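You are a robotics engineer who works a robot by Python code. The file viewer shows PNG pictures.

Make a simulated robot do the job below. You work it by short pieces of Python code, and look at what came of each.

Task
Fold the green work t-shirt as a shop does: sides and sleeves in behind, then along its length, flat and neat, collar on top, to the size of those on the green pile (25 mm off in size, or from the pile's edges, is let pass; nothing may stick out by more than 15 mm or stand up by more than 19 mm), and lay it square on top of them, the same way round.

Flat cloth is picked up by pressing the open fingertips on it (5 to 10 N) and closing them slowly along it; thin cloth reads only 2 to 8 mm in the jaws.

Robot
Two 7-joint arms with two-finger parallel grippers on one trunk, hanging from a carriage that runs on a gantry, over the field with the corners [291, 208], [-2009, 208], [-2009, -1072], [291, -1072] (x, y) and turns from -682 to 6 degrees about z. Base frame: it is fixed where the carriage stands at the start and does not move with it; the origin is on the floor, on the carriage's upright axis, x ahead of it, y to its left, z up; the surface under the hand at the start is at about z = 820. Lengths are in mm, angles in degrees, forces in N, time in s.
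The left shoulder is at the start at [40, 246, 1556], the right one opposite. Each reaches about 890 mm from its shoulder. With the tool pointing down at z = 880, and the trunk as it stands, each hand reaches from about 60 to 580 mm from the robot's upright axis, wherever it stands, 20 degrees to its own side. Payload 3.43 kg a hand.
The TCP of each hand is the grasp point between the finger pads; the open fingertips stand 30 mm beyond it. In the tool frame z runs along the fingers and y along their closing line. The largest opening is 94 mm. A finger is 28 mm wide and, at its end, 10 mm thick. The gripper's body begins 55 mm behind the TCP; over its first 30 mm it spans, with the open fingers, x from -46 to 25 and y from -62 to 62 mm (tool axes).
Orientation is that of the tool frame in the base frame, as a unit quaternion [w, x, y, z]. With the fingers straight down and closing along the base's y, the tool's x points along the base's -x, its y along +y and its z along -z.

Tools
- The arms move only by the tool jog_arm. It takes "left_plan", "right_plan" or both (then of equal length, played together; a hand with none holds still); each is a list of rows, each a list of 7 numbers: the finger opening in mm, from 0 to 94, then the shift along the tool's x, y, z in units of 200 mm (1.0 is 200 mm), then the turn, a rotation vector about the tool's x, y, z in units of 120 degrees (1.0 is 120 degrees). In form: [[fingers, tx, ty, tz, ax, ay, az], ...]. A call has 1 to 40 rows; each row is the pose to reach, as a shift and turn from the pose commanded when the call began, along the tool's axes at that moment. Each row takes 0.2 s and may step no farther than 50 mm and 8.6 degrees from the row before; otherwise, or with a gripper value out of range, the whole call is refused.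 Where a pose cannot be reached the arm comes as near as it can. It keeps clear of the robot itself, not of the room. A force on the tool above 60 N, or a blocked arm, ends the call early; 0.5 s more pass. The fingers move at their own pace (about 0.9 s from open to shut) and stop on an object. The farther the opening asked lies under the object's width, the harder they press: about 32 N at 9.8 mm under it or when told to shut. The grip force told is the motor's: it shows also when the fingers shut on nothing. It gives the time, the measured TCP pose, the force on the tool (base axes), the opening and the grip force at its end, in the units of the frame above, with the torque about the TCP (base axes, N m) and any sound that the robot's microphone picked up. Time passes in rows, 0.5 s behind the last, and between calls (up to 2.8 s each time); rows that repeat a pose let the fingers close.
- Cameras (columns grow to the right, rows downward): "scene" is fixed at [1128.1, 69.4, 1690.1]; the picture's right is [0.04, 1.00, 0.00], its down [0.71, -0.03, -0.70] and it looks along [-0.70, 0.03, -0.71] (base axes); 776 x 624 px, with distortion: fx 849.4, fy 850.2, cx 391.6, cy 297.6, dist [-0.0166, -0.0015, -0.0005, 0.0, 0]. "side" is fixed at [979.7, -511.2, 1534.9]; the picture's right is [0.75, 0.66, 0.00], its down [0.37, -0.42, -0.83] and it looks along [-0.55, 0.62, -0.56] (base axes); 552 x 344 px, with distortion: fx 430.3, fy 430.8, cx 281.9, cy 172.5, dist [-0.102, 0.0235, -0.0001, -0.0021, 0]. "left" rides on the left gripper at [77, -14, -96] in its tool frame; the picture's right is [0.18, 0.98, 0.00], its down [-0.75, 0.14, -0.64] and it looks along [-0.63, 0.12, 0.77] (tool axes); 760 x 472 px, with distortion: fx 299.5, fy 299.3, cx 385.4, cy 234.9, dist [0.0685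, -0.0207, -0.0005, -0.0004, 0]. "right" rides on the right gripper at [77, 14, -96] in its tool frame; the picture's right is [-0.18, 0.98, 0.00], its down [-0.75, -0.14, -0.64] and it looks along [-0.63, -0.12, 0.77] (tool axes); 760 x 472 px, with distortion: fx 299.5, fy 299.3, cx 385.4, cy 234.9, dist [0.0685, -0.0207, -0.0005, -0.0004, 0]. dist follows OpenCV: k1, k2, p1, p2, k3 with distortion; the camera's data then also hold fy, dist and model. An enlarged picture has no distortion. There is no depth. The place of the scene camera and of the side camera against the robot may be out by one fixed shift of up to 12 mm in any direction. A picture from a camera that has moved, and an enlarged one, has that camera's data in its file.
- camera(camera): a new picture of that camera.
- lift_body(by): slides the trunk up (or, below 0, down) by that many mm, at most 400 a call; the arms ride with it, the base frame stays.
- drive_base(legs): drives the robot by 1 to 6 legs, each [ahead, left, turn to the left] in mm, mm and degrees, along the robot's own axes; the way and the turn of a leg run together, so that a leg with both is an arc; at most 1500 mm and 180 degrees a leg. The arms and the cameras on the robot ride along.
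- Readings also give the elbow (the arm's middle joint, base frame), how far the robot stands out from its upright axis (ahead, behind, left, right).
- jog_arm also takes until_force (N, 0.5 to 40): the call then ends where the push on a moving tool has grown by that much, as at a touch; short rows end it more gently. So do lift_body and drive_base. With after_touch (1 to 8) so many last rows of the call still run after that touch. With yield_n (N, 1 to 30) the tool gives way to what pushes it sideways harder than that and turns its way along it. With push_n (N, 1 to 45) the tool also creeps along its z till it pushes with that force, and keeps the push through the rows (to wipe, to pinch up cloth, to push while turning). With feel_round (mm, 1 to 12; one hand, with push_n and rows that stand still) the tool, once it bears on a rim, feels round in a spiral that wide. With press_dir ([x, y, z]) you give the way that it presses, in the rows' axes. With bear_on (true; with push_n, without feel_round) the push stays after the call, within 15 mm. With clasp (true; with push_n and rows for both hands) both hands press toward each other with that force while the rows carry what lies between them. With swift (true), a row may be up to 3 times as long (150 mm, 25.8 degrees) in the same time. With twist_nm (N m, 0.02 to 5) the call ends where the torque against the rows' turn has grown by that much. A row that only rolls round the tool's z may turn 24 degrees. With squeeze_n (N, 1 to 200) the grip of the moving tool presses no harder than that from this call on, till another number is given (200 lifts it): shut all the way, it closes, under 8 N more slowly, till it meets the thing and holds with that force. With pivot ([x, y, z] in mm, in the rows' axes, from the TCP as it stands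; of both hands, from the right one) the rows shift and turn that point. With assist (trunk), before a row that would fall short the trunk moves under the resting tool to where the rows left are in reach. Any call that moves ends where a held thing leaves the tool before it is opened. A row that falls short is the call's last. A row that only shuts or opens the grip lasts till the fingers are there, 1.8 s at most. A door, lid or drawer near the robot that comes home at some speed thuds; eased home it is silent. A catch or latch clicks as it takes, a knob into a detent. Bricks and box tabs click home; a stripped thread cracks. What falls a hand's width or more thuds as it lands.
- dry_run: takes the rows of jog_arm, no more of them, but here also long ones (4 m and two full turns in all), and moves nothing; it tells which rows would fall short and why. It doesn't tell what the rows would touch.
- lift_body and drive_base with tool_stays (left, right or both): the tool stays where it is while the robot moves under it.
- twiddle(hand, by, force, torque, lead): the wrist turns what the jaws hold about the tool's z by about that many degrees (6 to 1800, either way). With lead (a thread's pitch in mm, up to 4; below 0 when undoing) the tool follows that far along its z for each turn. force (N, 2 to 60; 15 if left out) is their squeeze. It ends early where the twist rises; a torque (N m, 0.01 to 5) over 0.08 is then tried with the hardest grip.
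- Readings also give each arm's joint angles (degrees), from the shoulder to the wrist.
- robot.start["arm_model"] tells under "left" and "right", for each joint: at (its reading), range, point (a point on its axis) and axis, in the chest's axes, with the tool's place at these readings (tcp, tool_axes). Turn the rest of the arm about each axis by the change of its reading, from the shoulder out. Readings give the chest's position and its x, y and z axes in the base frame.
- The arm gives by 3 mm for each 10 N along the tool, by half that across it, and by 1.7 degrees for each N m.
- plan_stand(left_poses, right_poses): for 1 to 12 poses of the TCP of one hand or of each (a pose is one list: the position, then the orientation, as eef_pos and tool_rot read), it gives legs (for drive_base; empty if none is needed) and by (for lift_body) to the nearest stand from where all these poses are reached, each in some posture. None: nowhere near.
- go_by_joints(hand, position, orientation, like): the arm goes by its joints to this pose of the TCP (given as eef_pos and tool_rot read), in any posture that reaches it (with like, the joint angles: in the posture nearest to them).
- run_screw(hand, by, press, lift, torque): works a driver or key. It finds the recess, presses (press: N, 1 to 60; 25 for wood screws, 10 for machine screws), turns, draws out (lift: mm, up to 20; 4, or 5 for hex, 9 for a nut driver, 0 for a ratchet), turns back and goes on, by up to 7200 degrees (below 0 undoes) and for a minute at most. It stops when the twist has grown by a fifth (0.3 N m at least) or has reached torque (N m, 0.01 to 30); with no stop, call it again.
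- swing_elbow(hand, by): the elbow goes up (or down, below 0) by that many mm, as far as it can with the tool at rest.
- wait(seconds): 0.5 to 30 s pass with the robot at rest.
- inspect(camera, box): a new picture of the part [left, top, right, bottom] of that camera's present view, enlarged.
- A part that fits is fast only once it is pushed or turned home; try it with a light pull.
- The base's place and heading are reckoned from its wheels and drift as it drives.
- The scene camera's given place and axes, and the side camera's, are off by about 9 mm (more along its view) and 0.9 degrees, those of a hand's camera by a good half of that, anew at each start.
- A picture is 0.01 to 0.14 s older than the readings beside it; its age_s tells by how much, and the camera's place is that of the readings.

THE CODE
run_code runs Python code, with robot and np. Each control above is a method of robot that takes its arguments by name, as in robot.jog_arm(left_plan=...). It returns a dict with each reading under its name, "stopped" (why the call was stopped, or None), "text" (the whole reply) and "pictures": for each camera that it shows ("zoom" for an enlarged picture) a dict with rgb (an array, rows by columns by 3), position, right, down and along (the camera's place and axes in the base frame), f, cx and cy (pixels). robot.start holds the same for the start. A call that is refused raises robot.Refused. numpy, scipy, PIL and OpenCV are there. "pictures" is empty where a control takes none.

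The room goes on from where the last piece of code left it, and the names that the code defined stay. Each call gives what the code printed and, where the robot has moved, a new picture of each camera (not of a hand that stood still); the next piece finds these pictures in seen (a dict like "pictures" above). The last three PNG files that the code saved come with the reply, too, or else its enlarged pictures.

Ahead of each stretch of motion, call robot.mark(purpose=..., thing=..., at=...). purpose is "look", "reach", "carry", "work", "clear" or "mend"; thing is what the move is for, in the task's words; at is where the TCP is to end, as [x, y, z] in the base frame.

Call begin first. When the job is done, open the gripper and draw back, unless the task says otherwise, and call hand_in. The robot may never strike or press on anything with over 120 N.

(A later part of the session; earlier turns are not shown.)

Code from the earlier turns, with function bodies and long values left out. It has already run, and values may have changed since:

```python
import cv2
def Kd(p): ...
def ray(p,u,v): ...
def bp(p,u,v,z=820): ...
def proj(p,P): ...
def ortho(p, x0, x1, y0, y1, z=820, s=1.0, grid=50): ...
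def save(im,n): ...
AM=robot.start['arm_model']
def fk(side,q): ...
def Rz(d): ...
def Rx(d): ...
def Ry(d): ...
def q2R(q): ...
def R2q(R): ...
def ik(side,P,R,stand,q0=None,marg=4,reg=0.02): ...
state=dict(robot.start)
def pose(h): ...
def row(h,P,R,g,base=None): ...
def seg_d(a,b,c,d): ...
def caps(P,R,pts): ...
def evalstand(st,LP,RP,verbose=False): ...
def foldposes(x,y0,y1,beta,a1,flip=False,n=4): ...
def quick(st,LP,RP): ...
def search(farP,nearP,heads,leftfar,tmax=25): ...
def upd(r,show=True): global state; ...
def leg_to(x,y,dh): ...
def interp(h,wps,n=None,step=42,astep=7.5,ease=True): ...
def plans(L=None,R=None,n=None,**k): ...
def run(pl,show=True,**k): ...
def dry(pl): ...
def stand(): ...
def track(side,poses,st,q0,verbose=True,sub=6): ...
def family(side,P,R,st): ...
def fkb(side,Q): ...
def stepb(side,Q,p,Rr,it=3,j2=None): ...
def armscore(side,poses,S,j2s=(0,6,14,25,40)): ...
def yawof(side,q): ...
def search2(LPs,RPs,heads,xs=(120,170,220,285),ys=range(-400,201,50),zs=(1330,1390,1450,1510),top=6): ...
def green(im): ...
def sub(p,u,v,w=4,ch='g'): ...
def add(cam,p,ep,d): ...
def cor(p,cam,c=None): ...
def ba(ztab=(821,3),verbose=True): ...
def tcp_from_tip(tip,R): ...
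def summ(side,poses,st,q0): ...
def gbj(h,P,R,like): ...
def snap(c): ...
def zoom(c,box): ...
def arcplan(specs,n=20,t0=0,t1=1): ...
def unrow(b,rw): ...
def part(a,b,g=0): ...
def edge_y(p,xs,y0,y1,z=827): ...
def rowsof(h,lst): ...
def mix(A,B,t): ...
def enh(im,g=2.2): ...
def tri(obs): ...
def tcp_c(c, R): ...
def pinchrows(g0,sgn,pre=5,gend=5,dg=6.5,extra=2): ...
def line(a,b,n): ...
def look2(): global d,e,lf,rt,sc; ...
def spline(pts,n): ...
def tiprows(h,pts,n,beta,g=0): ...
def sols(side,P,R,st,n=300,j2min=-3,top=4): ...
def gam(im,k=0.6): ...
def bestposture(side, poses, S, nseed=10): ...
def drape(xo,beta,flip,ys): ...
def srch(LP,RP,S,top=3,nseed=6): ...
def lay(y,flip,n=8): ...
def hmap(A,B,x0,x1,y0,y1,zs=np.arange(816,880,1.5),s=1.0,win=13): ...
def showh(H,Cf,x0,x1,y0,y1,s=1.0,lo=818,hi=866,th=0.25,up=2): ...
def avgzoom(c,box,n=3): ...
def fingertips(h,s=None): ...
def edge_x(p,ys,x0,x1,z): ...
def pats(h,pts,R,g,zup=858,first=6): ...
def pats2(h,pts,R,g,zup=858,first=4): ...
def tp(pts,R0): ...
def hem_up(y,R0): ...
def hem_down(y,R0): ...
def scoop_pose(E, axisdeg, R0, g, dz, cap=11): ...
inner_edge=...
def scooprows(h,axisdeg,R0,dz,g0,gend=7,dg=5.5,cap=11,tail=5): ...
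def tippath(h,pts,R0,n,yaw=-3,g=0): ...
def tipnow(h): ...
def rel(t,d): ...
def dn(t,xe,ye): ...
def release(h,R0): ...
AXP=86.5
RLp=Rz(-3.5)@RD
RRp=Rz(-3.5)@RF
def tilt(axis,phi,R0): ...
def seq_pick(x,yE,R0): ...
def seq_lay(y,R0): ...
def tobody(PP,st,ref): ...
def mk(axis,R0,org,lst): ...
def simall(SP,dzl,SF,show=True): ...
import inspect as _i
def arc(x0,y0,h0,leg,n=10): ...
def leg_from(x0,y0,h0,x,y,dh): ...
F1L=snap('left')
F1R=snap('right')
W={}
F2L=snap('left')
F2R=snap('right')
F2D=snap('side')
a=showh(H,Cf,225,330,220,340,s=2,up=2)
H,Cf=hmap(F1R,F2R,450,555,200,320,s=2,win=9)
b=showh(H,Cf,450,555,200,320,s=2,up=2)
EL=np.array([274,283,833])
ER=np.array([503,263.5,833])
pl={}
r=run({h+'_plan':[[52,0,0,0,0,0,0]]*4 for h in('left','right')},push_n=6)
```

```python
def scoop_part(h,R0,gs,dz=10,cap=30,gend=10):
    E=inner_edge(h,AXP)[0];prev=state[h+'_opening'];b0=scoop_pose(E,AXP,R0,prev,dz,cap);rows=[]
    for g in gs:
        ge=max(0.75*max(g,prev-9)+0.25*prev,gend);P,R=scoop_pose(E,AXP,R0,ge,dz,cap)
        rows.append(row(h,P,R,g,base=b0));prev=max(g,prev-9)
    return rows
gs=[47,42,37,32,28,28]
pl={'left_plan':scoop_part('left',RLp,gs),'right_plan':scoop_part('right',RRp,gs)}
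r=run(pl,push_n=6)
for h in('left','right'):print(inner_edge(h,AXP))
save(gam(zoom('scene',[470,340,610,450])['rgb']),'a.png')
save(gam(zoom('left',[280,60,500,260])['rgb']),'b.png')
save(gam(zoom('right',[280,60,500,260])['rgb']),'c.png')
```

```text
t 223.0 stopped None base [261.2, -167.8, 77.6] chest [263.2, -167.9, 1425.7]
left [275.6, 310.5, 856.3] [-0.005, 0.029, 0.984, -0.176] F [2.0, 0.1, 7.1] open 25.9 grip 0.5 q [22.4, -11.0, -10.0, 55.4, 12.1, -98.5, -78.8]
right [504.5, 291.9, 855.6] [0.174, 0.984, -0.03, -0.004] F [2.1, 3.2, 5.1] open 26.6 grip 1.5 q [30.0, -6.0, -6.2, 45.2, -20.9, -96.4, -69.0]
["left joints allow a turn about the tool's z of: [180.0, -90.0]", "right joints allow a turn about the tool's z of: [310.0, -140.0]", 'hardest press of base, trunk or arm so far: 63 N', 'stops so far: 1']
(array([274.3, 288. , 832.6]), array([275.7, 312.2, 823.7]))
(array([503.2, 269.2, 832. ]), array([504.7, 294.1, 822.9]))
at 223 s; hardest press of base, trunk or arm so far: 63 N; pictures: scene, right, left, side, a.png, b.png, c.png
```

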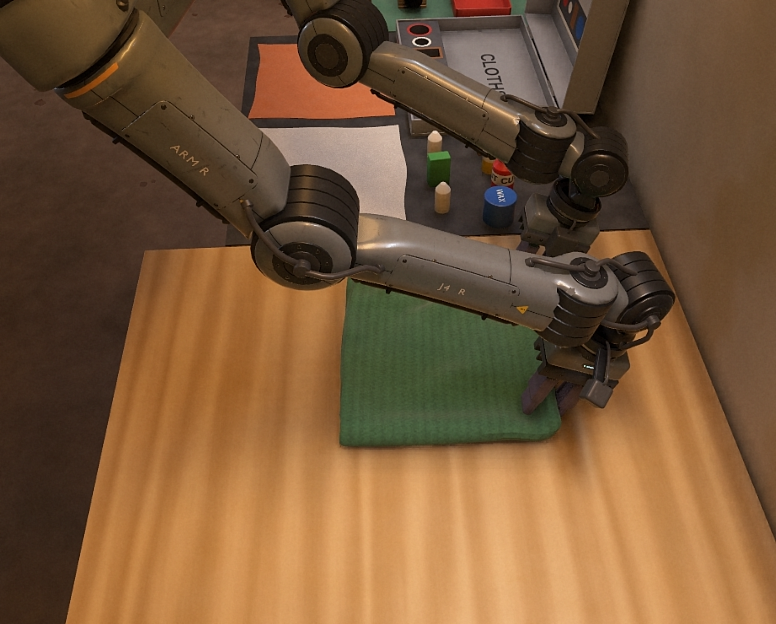

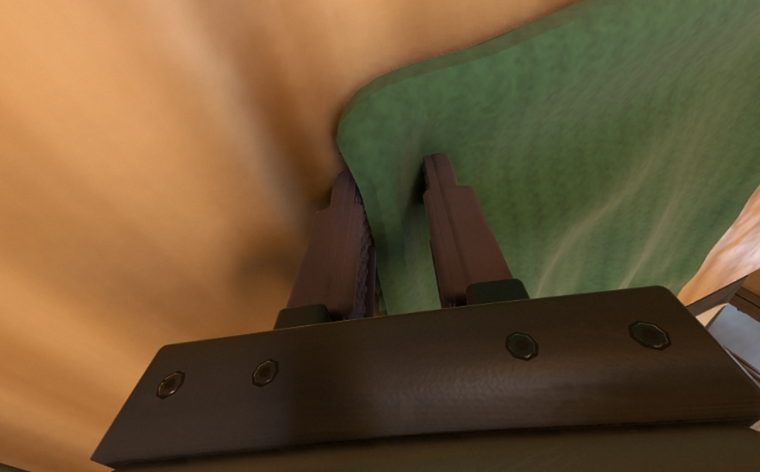

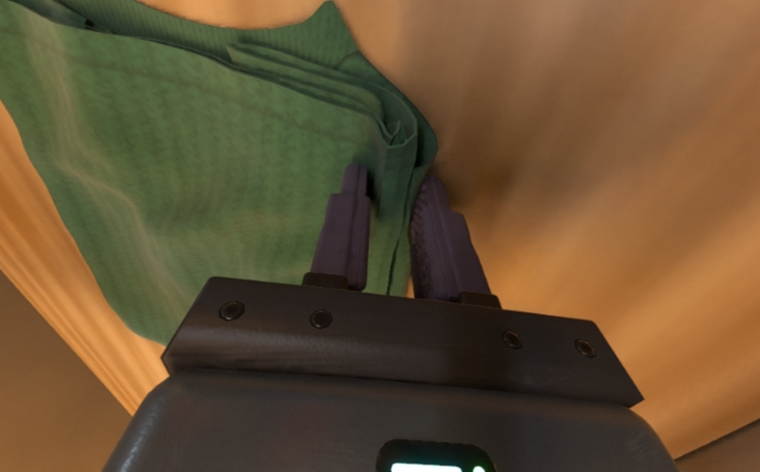

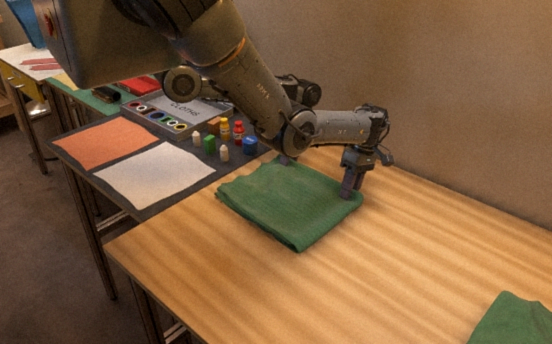

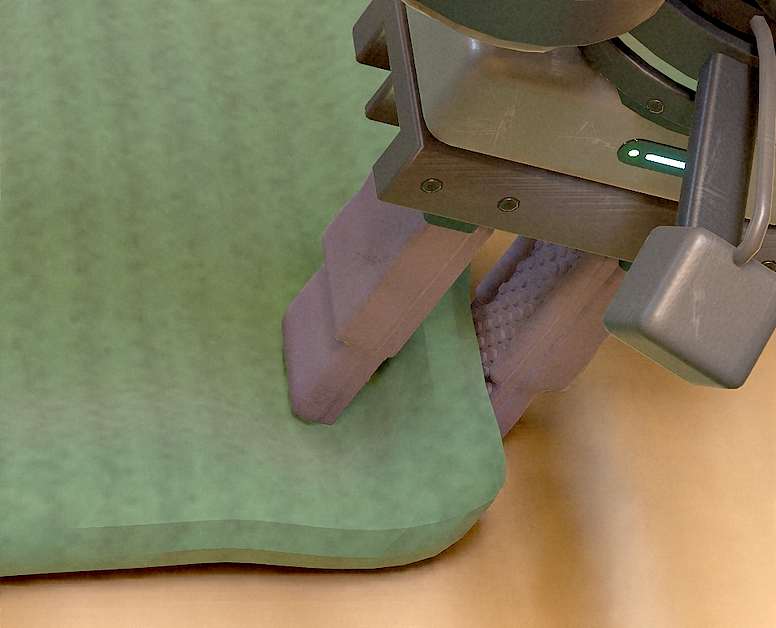

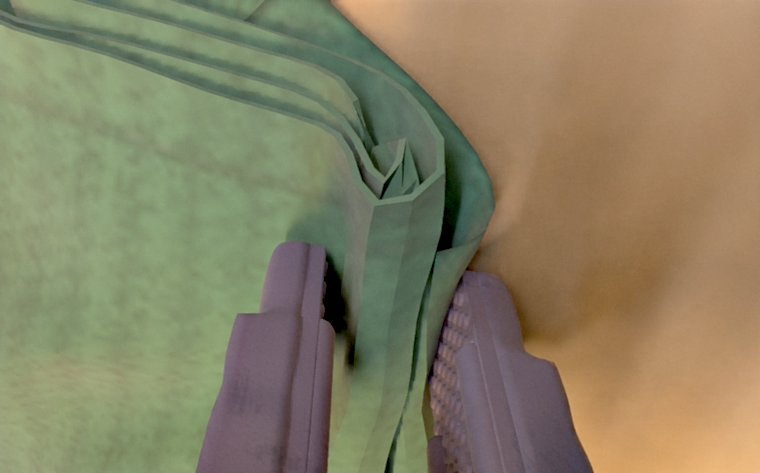

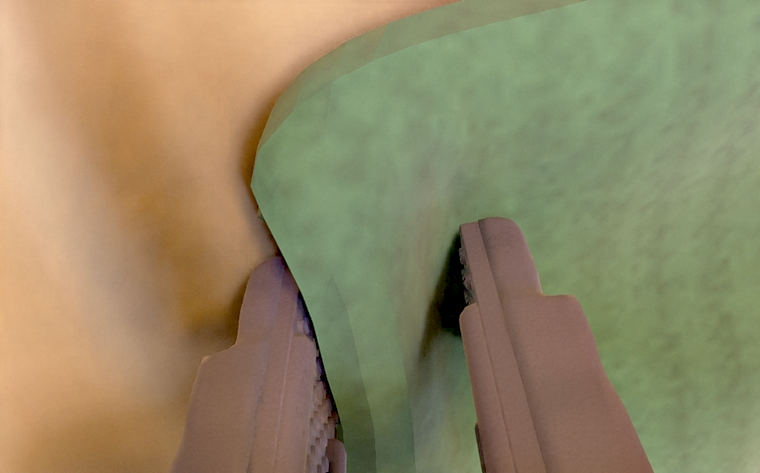

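```python
gs=[21,16,11,0,0,0,0]
pl={'left_plan':scoop_part('left',RLp,gs,cap=30,gend=13),'right_plan':scoop_part('right',RRp,gs,cap=30,gend=13)}
r=run(pl,push_n=5)
for h in('left','right'):print(inner_edge(h,AXP))
save(gam(zoom('scene',[470,340,610,450])['rgb']),'a.png')
save(gam(zoom('left',[280,60,500,260])['rgb']),'b.png')
save(gam(zoom('right',[280,60,500,260])['rgb']),'c.png')
```

```text
t 229.3 stopped None base [261.2, -167.9, 77.6] chest [263.0, -168.7, 1425.7]
left [275.4, 305.9, 856.6] [-0.008, 0.03, 0.97, -0.241] F [2.0, -2.3, 6.8] open 8.8 grip 16.9 q [27.6, -12.2, -6.2, 46.1, 10.7, -101.5, -79.2]
right [504.3, 285.8, 854.2] [0.25, 0.968, -0.029, -0.007] F [1.1, 0.2, 5.6] open 8.1 grip 14.6 q [39.3, -7.2, -5.3, 27.5, -17.6, -96.7, -71.7]
["left joints allow a turn about the tool's z of: [150.0, -290.0]", "right joints allow a turn about the tool's z of: [290.0, -110.0]", 'hardest press of base, trunk or arm so far: 63 N', 'stops so far: 1']
(array([274.3, 288. , 832.1]), array([274.7, 295.8, 828. ]))
(array([503.2, 267.8, 829.9]), array([503.7, 274.8, 826. ]))
at 229 s; hardest press of base, trunk or arm so far: 63 N; pictures: scene, right, left, side, a.png, b.png, c.png
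```

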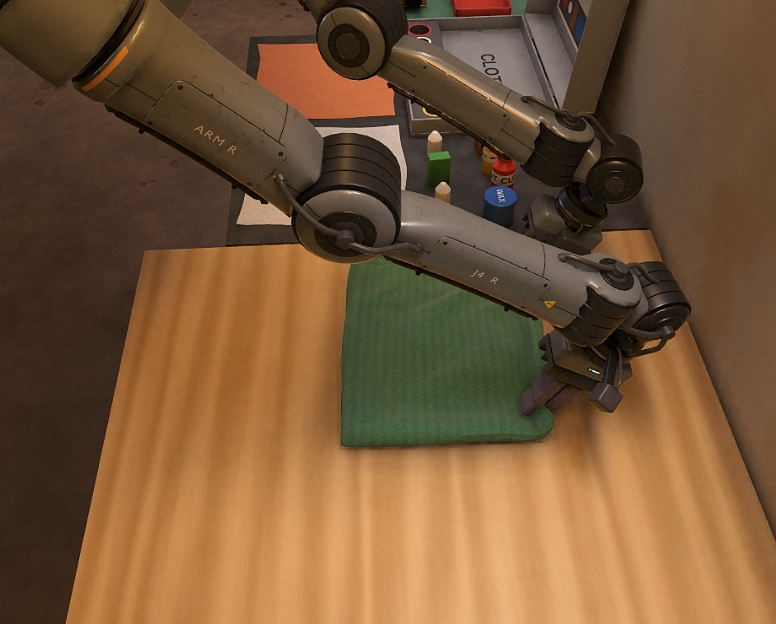

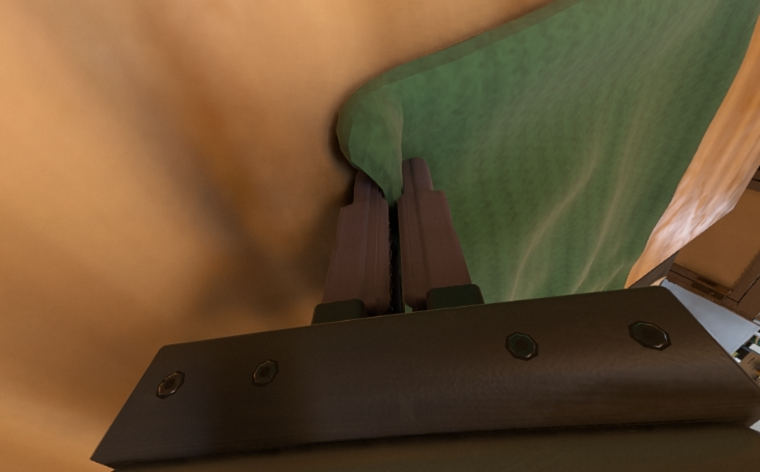

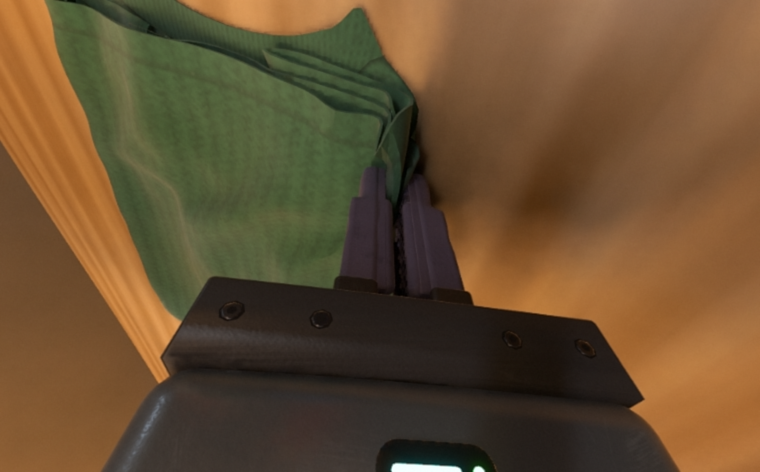

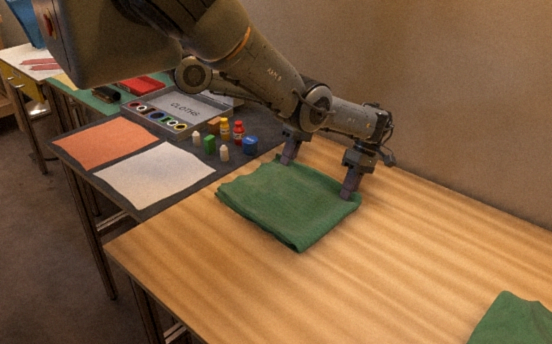

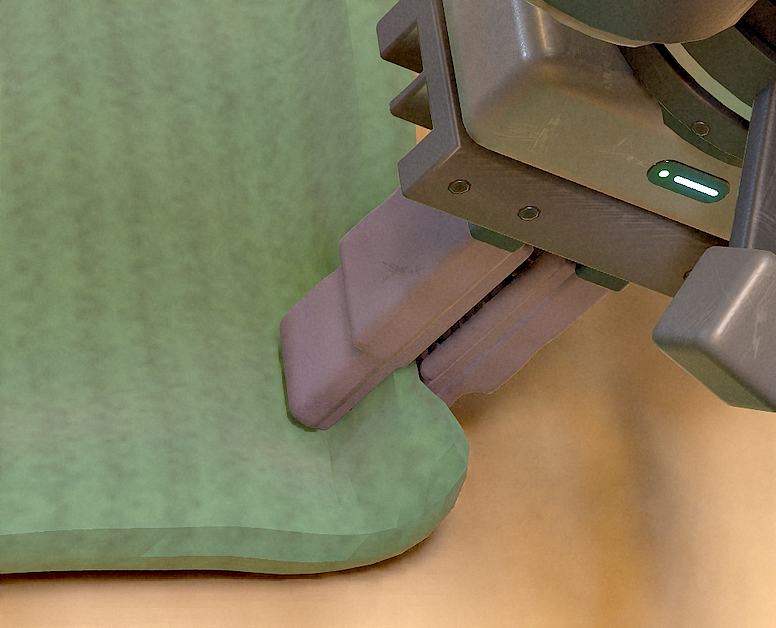

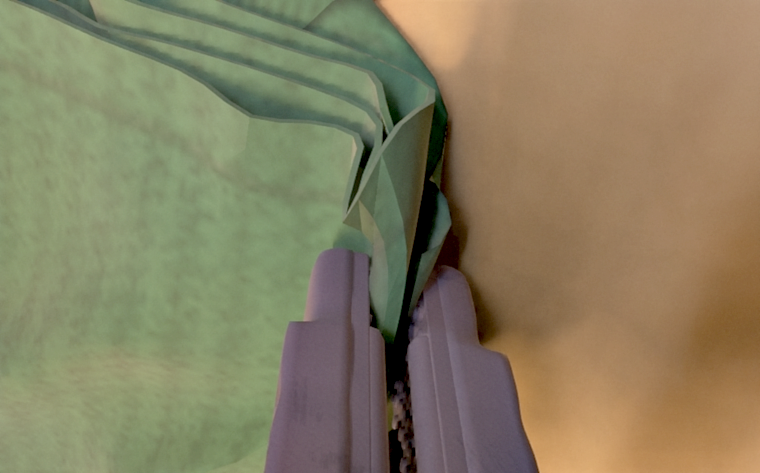

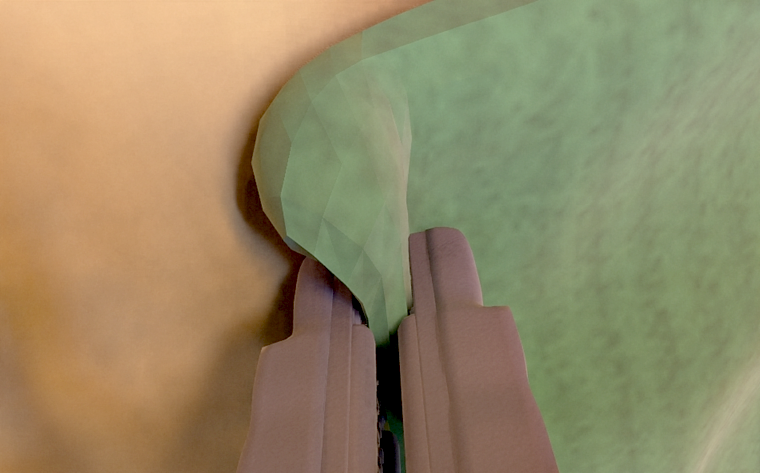

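```python
tL=tipnow('left');tR=tipnow('right');print(tL,tR,np.linalg.norm((tL-tR)[:2]),np.degrees(np.arctan2(*(tR-tL)[[1,0]])))
robot.mark(purpose='carry',thing='green work t-shirt',at=[274,296,935])
OL=tL[:2].copy();OR=tR[:2].copy()
lst=[(0,845,28),(-2,875,23),(-6,908,15)]
pl=plans(L=[(P,R,0) for P,R in mk(AXP,RLp,OL,lst)],R=[(P,R,0) for P,R in mk(AXP,RRp,OR,lst)],n=7)
if dry(pl): r=run(pl)
save(gam(zoom('scene',[400,260,620,460])['rgb']),'a.png')
save(gam(zoom('left',[230,0,530,260])['rgb']),'b.png')
save(gam(zoom('right',[280,30,540,260])['rgb']),'c.png')
```

```text
[274.5 291.9 830.1] [503.5 271.3 828. ] 229.88212557233072 -5.1385455704366185
dry: every row is in reach
t 231.2 stopped None base [261.2, -167.8, 77.6] chest [262.8, -169.4, 1425.6]
left [274.3, 291.6, 935.2] [-0.006, 0.029, 0.991, -0.131] F [1.4, -2.6, 0.8] open 8.5 grip 16.0 q [14.8, -7.4, -17.2, 80.2, 12.2, -110.5, -74.1]
right [502.9, 270.4, 934.9] [0.13, 0.991, -0.029, -0.006] F [1.6, -1.8, -0.3] open 7.6 grip 13.5 q [19.1, -9.4, -0.3, 74.6, -27.5, -111.3, -67.3]
["left joints allow a turn about the tool's z of: [40.0, -30.0]", "right joints allow a turn about the tool's z of: [40.0, -60.0]", 'hardest press of base, trunk or arm so far: 63 N', 'stops so far: 1']
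at 232 s; hardest press of base, trunk or arm so far: 63 N; pictures: scene, right, left, side, a.png, b.png, c.png
```

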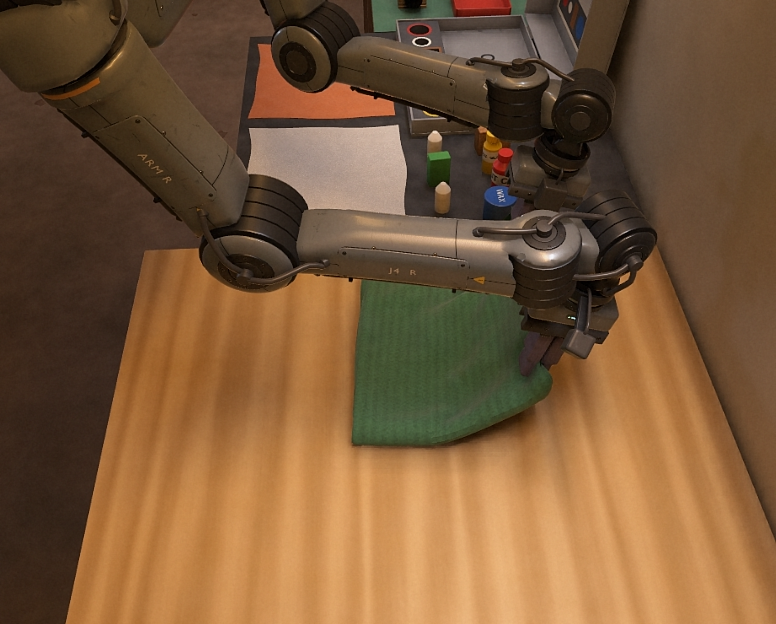

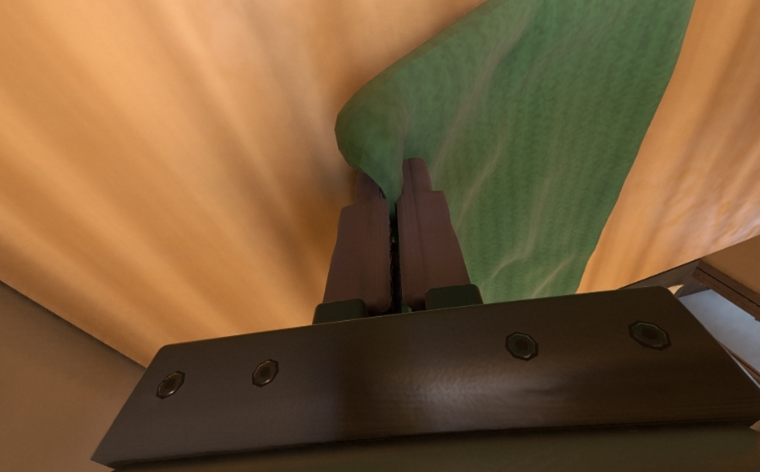

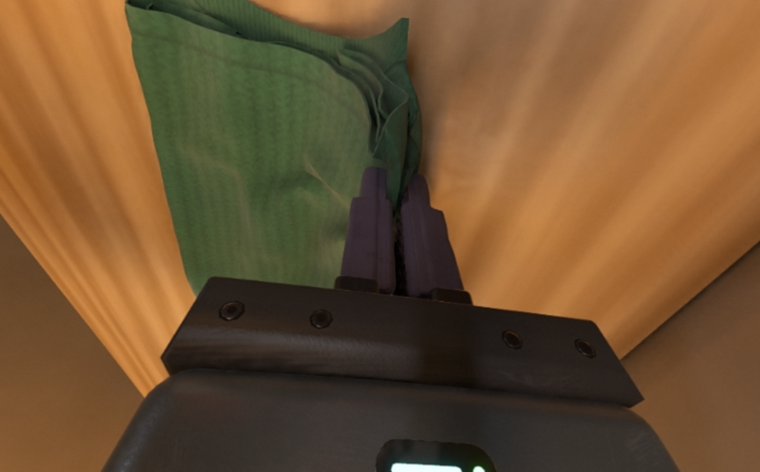

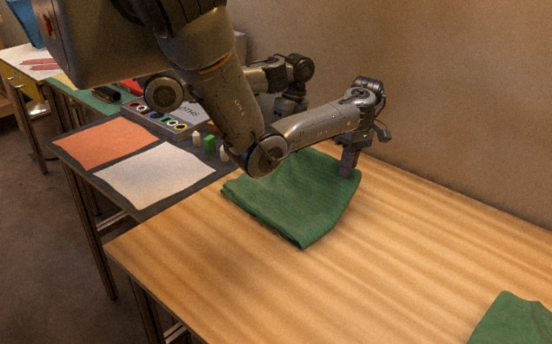

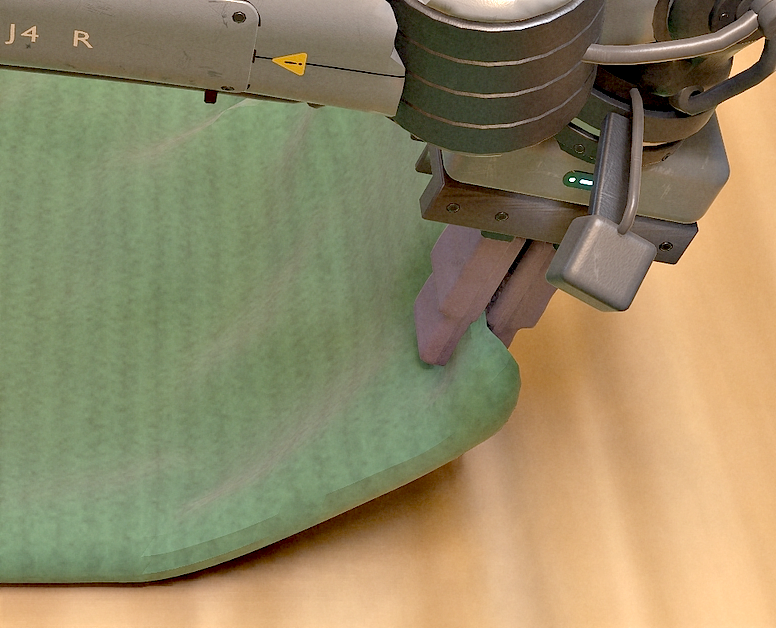

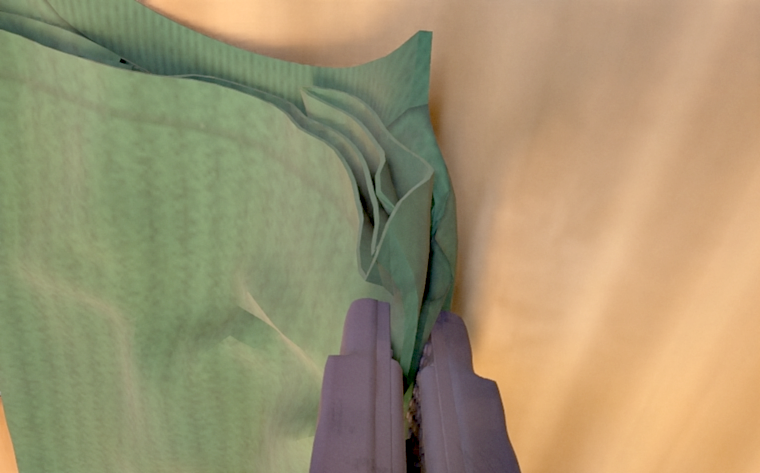

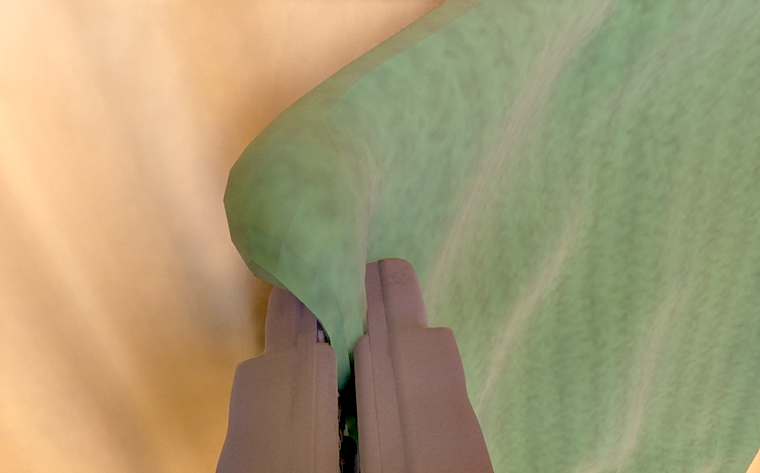

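```python
robot.mark(purpose='carry',thing='green work t-shirt',at=[272,258,1165])
lst=[(-14,940,4),(-26,978,-8)]
pl=plans(L=[(P,R,0) for P,R in mk(AXP,RLp,OL,lst)],R=[(P,R,0) for P,R in mk(AXP,RRp,OR,lst)],n=6)
if dry(pl):
    r=run(pl,False)
    r=robot.lift_body(by=155);upd(r)
F3S=snap('scene');F3D=snap('side')
save(gam(zoom('scene',[400,120,680,400])['rgb']),'a.png')
save(gam(zoom('side',[220,60,420,240])['rgb']),'b.png')
```

```text
dry: every row is in reach
["left joints allow a turn about the tool's z of: [140.0, -20.0]", "right joints allow a turn about the tool's z of: [40.0, -20.0]", 'hardest press of base, trunk or arm so far: 63 N', 'stops so far: 1']
t 236.1 stopped None base [261.2, -167.9, 77.6] chest [262.8, -169.5, 1580.3]
left [272.8, 261.2, 1162.0] [0.003, 0.03, 0.997, 0.071] F [3.8, -0.5, 0.9] open 8.5 grip 15.3 q [6.9, 6.6, -34.2, 109.2, 14.3, -105.6, -60.5]
right [501.2, 241.5, 1161.4] [-0.069, 0.997, -0.03, 0.005] F [1.1, 0.1, -0.9] open 7.6 grip 12.5 q [3.4, -8.9, -2.5, 107.2, -32.3, -105.3, -65.7]
at 237 s; hardest press of base, trunk or arm so far: 63 N; pictures: scene, right, left, side, a.png, b.png
```

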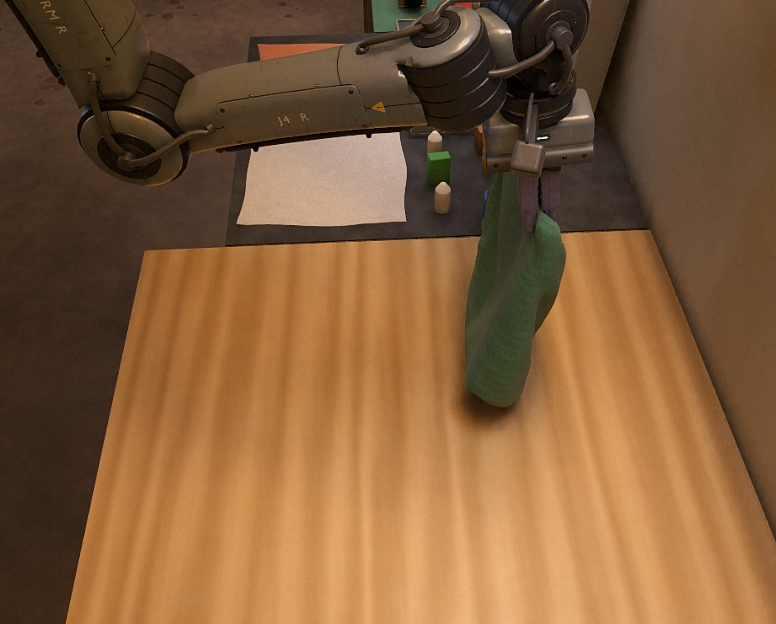

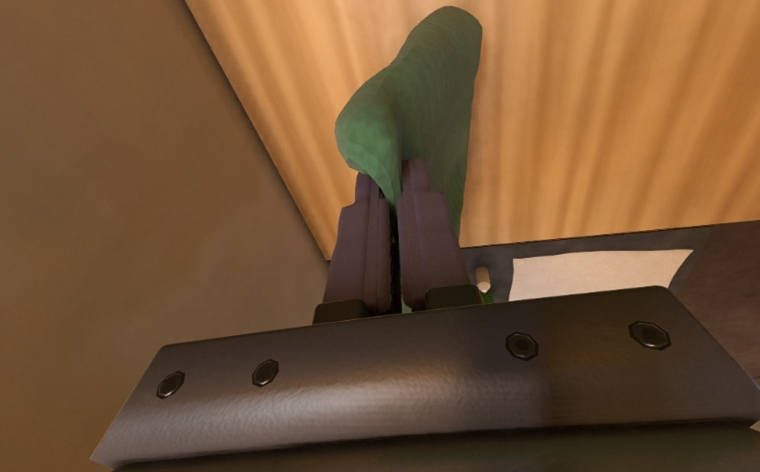

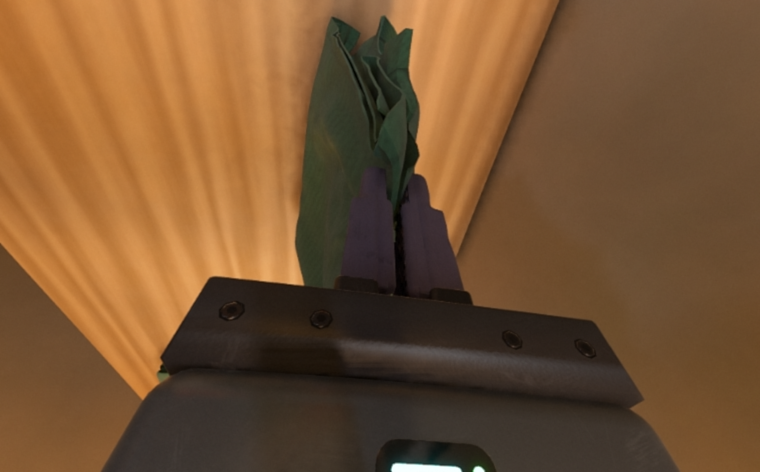

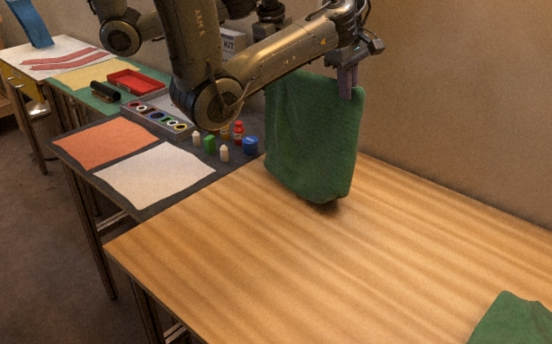

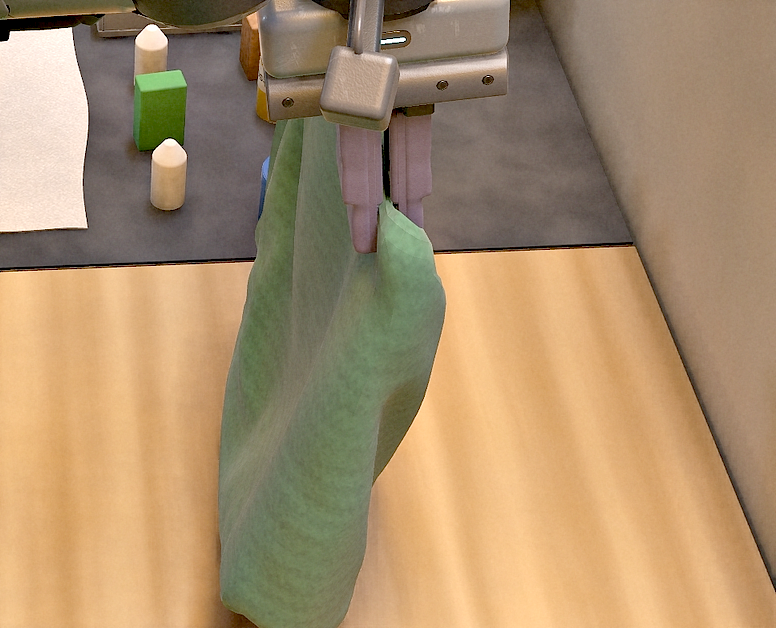

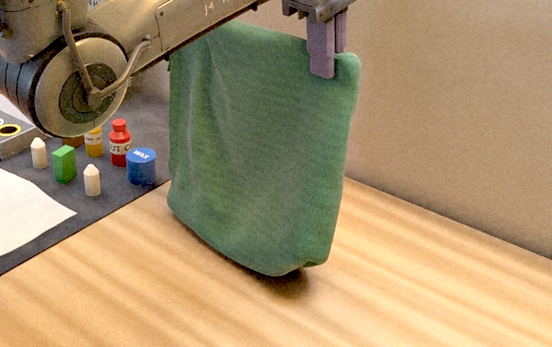

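```python
F3L=snap('left');F3R=snap('right')
A=zoom('scene',[420,290,580,430]);B=zoom('side',[250,130,380,220]);C=zoom('right',[330,0,530,130]);D=zoom('left',[270,0,470,190])
save(np.hstack([gam(A['rgb'])[:,:],cv2.resize(gam(B['rgb']),(int(B['rgb'].shape[1]*A['rgb'].shape[0]/B['rgb'].shape[0]),A['rgb'].shape[0]))]),'a.png')
save(gam(C['rgb']),'b.png');save(gam(D['rgb']),'c.png')
print(tri([(F3S,503,407),(F3D,336,199),(F3R,447,7)]))
print(tri([(F3S,470,392),(F3D,322,204),(F3R,480,24)]))
print(tri([(F3D,265,168),(F3L,333,17)]))
```

```text
(array([527.9, 218.7, 871.5]), [array([-10.4,   0.3]), array([6.2, 0.3]), array([-2. , 15.6])])
(array([505.3, 185.8, 866.3]), [array([-7.3,  4. ]), array([ 5. , -0.6]), array([-0. , 14.5])])
(array([234.4, 243.2, 824.8]), [array([ 0.1, -0. ]), array([-0.2, -0.2])])
at 237 s; hardest press of base, trunk or arm so far: 63 N; pictures: a.png, b.png, c.png
```

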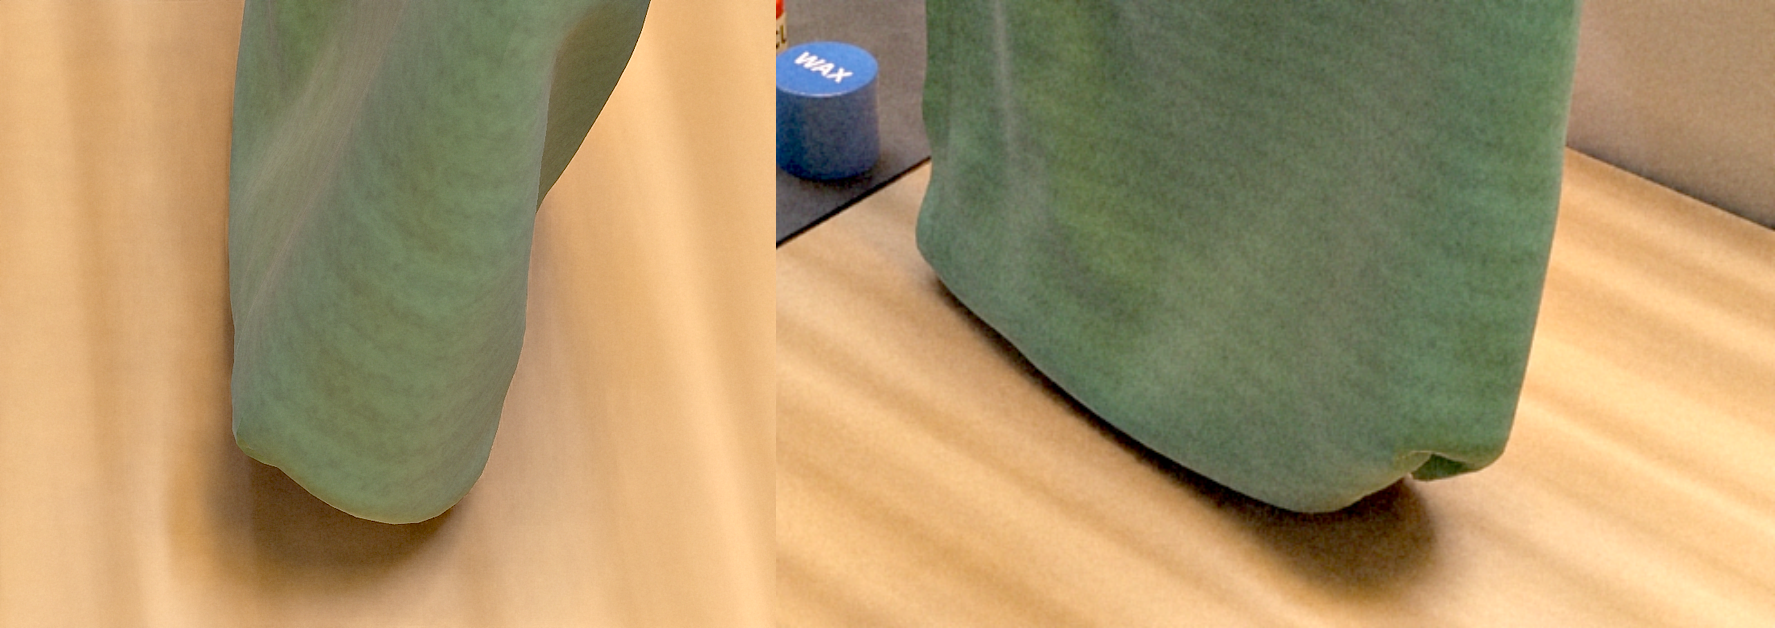

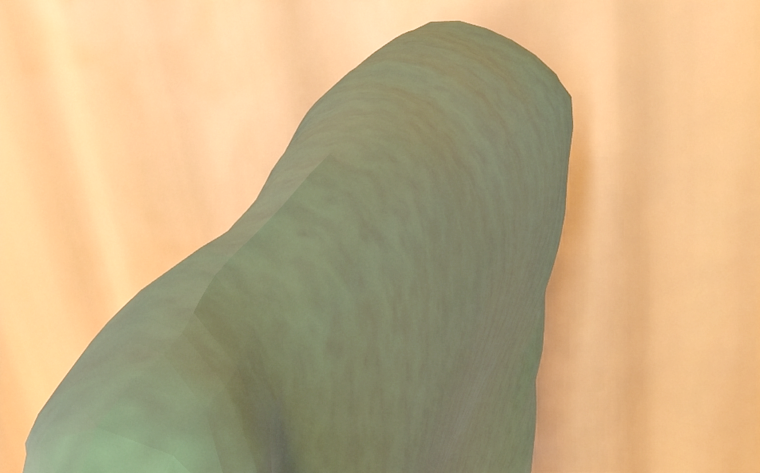

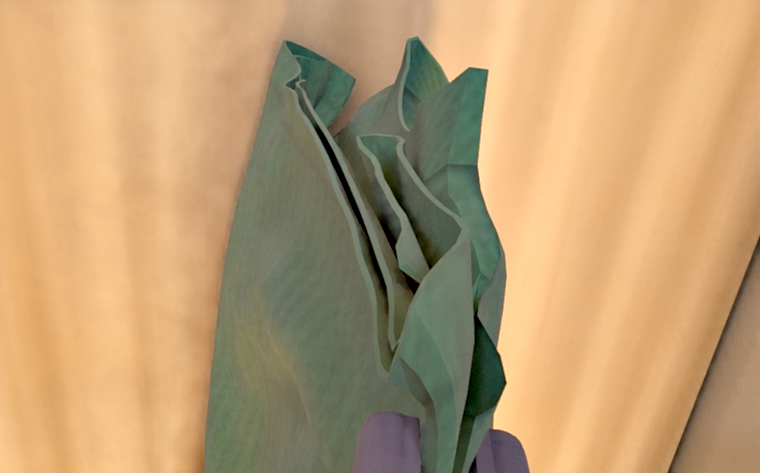

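```python
A=avgzoom('left',[310,0,430,90]) if 'avgzoom' in globals() else zoom('left',[310,0,430,90])
save(enh(A['rgb']),'a.png')
B=avgzoom('side',[245,60,385,215]);save(enh(B['rgb']),'b.png')
C=avgzoom('scene',[440,160,600,420]);save(enh(C['rgb']),'c.png')
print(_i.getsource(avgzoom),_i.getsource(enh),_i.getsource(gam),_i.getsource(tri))
```

```text
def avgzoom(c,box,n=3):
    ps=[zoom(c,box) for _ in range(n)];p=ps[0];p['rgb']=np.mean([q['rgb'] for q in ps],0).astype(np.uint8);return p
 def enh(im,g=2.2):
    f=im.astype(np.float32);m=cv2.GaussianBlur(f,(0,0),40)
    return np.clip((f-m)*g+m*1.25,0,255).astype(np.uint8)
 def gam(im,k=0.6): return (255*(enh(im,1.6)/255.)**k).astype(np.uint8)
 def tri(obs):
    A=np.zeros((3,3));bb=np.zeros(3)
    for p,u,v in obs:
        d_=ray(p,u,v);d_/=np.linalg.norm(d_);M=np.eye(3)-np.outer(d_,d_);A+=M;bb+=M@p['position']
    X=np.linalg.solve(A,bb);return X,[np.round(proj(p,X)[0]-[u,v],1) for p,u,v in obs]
at 237 s; hardest press of base, trunk or arm so far: 63 N; pictures: a.png, b.png, c.png
```

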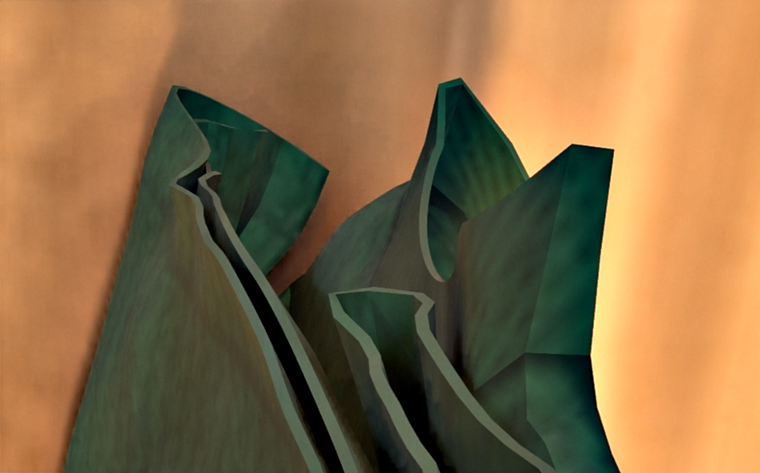

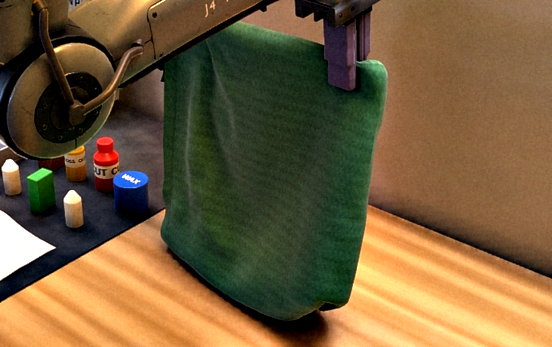

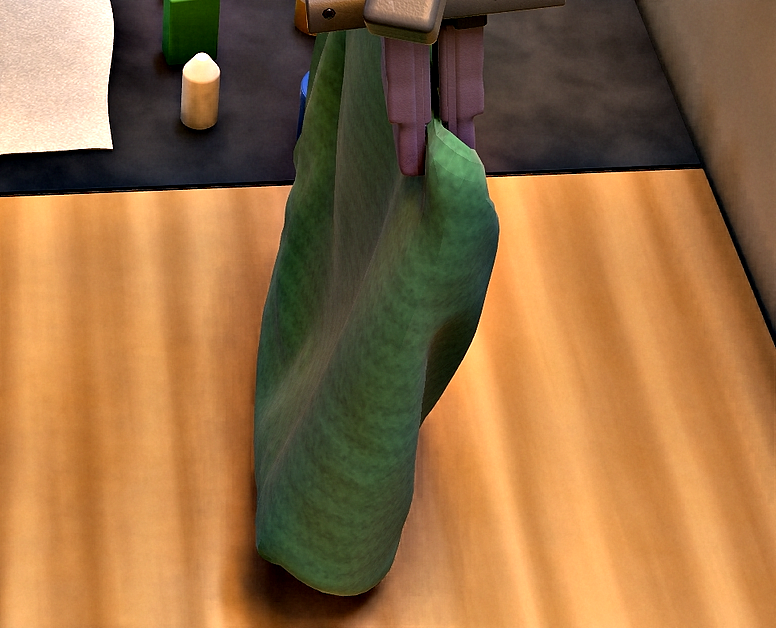

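```python
for h in('left','right'):
    t,R_,pts=fk(h,[0,0,0,0,0,0,0]);print(h,pts.round(0),t.round(0));print(np.array(AM[h]['range']).T)
    print(np.round(AM[h]['axis'],2),AM[h]['at'])
    for q4 in(10,20,30,45,60):
        t,R_,pts=fk(h,[0,0,0,q4,0,0,0]);print(q4,np.linalg.norm(pts[5]-pts[1]).round(0),np.linalg.norm(t-pts[5]).round(0),np.linalg.norm(t-pts[1]).round(0))
for z in(825,840):print(bp(F3L,333,17,z),bp(F3L,362,33,z))
```

```text
left [[  40.  173.    0.]
 [  40.  246.    0.]
 [  40.  246. -102.]
 [  71.  246. -339.]
 [  40.  246. -622.]
 [  40.  246. -700.]
 [  40.  246. -755.]] [  40.  246. -890.]
[[ -66.  -23. -147.    2.  -84. -115. -172.]
 [ 170.  147.  147.  144.   84.  115.  172.]]
[[ 0.  -1.   0. ]
 [ 1.   0.  -0.1]
 [ 0.1  0.   1. ]
 [ 0.  -1.   0. ]
 [-0.2  0.   1. ]
 [-0.  -1.   0. ]
 [-0.   0.   1. ]] [-6.75, -0.09, 0.2, 106.96, -0.35, -100.19, 0.15]
10 703.0 190.0 892.0
20 700.0 190.0 888.0
30 692.0 190.0 878.0
45 671.0 190.0 850.0
60 638.0 190.0 809.0
right [[  40. -173.    0.]
 [  40. -246.    0.]
 [  40. -246. -102.]
 [  71. -246. -339.]
 [  40. -246. -622.]
 [  40. -246. -700.]
 [  40. -246. -755.]] [  40. -246. -890.]
[[ -66.  -23. -147.    2.  -84. -115. -172.]
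 [ 170.  147.  147.  144.   84.  115.  172.]]
[[ 0.  -1.   0. ]
 [-1.   0.  -0.2]
 [ 0.2  0.1 -1. ]
 [ 0.5 -0.9  0. ]
 [ 0.2  0.1 -1. ]
 [ 0.4 -0.9 -0. ]
 [-0.  -0.  -1. ]] [13.53, -5.2, -28.4, 90.72, 7.53, -105.28, 21.5]
10 703.0 190.0 892.0
20 700.0 190.0 888.0
30 692.0 190.0 878.0
45 671.0 190.0 850.0
60 638.0 190.0 809.0
[234.5 243.3 825. ] [245.5 277.5 825. ]
[233. 243. 840.] [243.6 276.  840. ]
at 237 s; hardest press of base, trunk or arm so far: 63 N; pictures: none, as the robot has not moved
```

```python
tL=tipnow('left');tR=tipnow('right');print(tL,tR,stand())
AX2=90;R2L=Rz(AX2-AXP)@RLp;R2R=Rz(AX2-AXP)@RRp
O2L=np.array([288,243.]);O2R=O2L+229.5*np.array([np.cos(np.radians(-1.6)),np.sin(np.radians(-1.6))])
stA=(272,-470,77.6,1580);stB=(272,-290,77.6,1415)
LA=[(-335,1168,-16),(-315,1150,-14),(-245,1085,-10),(-165,1008,-4)]
LB=[(-165,1008,-4),(-105,950,2),(-45,885,12),(-12,848,20),(0,834,22)]
for h,O,R0 in(('left',O2L,R2L),('right',O2R,R2R)):
    PP=tobody(mk(AX2,R0,O,LA),stA,stand())+tobody(mk(AX2,R0,O,LB),stB,stand())
    Q=np.array(track(h,PP,stand(),state[h+'_joint angles'],False,8));s=stand()
    err=[round(float(np.linalg.norm(Rz(s[2])@fk(h,q)[0]+[s[0],s[1],s[3]]-P))) for q,(P,R) in zip(Q,PP)]
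    print(h,err,PP[0][0]);print(Q.round(0))
    dry({h+'_plan':[row(h,P,R,0) for P,R in PP]})
```

```text
[ 273.1  265.4 1132.3] [ 501.6  245.6 1131.7] (262.8, -169.5, 77.6, 1580.3)
left [0, 0, 0, 0, 4, 0, 0, 0, 0] [ 278.8  200.2 1197.1]
[[   9.   18.  -50.  123.   13. -108.  -39.]
 [   8.   15.  -46.  118.   14. -106.  -45.]
 [   8.    5.  -33.   99.   13.  -96.  -58.]
 [  20.   -5.  -18.   68.    7.  -84.  -66.]
 [   0.    3.  -33.  121.    0. -114.  -45.]
 [   6.   -4.  -23.  102.    0. -111.  -55.]
 [  18.   -9.  -11.   74.   -0. -105.  -63.]
 [  32.  -11.   -3.   47.   -1.  -98.  -67.]
 [  40.  -11.   -1.   31.   -1.  -92.  -68.]]
dry: left hand would fall short: row 5 (row 5: joint 6 at its end (1 is at the shoulder); short by 13.0 mm and 0.0 degrees; another posture of the arm reaches the last pose; with assist the robot looks for a place from which the rows are in reach)
right [0, 0, 0, 0, 2, 0, 0, 0, 14] [ 508.2  193.8 1197.1]
[[  -7.  -12.    1.  124.  -35. -103.  -73.]
 [  -3.  -10.    0.  117.  -35. -102.  -71.]
 [   9.   -4.   -5.   94.  -32.  -94.  -66.]
 [  29.   -2.  -13.   55.  -24.  -79.  -67.]
 [  -1.    0.  -13.  120.   -0. -114.  -89.]
 [  10.   -2.  -13.   98.    0. -110.  -90.]
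 [  26.   -6.  -11.   64.    0. -103.  -90.]
 [  52.  -10.   -8.   12.    0.  -85.  -90.]
 [  53.  -10.   -8.   10.    0.  -82.  -90.]]
dry: right hand would fall short: row 5, 9 (row 5: joint 6 at its end (1 is at the shoulder); short by 5.0 mm and 0.0 degrees; the last pose is in reach with the trunk moved by -50.0 mm; with assist the robot looks for a place from which the rows are in reach)
at 237 s; hardest press of base, trunk or arm so far: 63 N; pictures: scene, side
```

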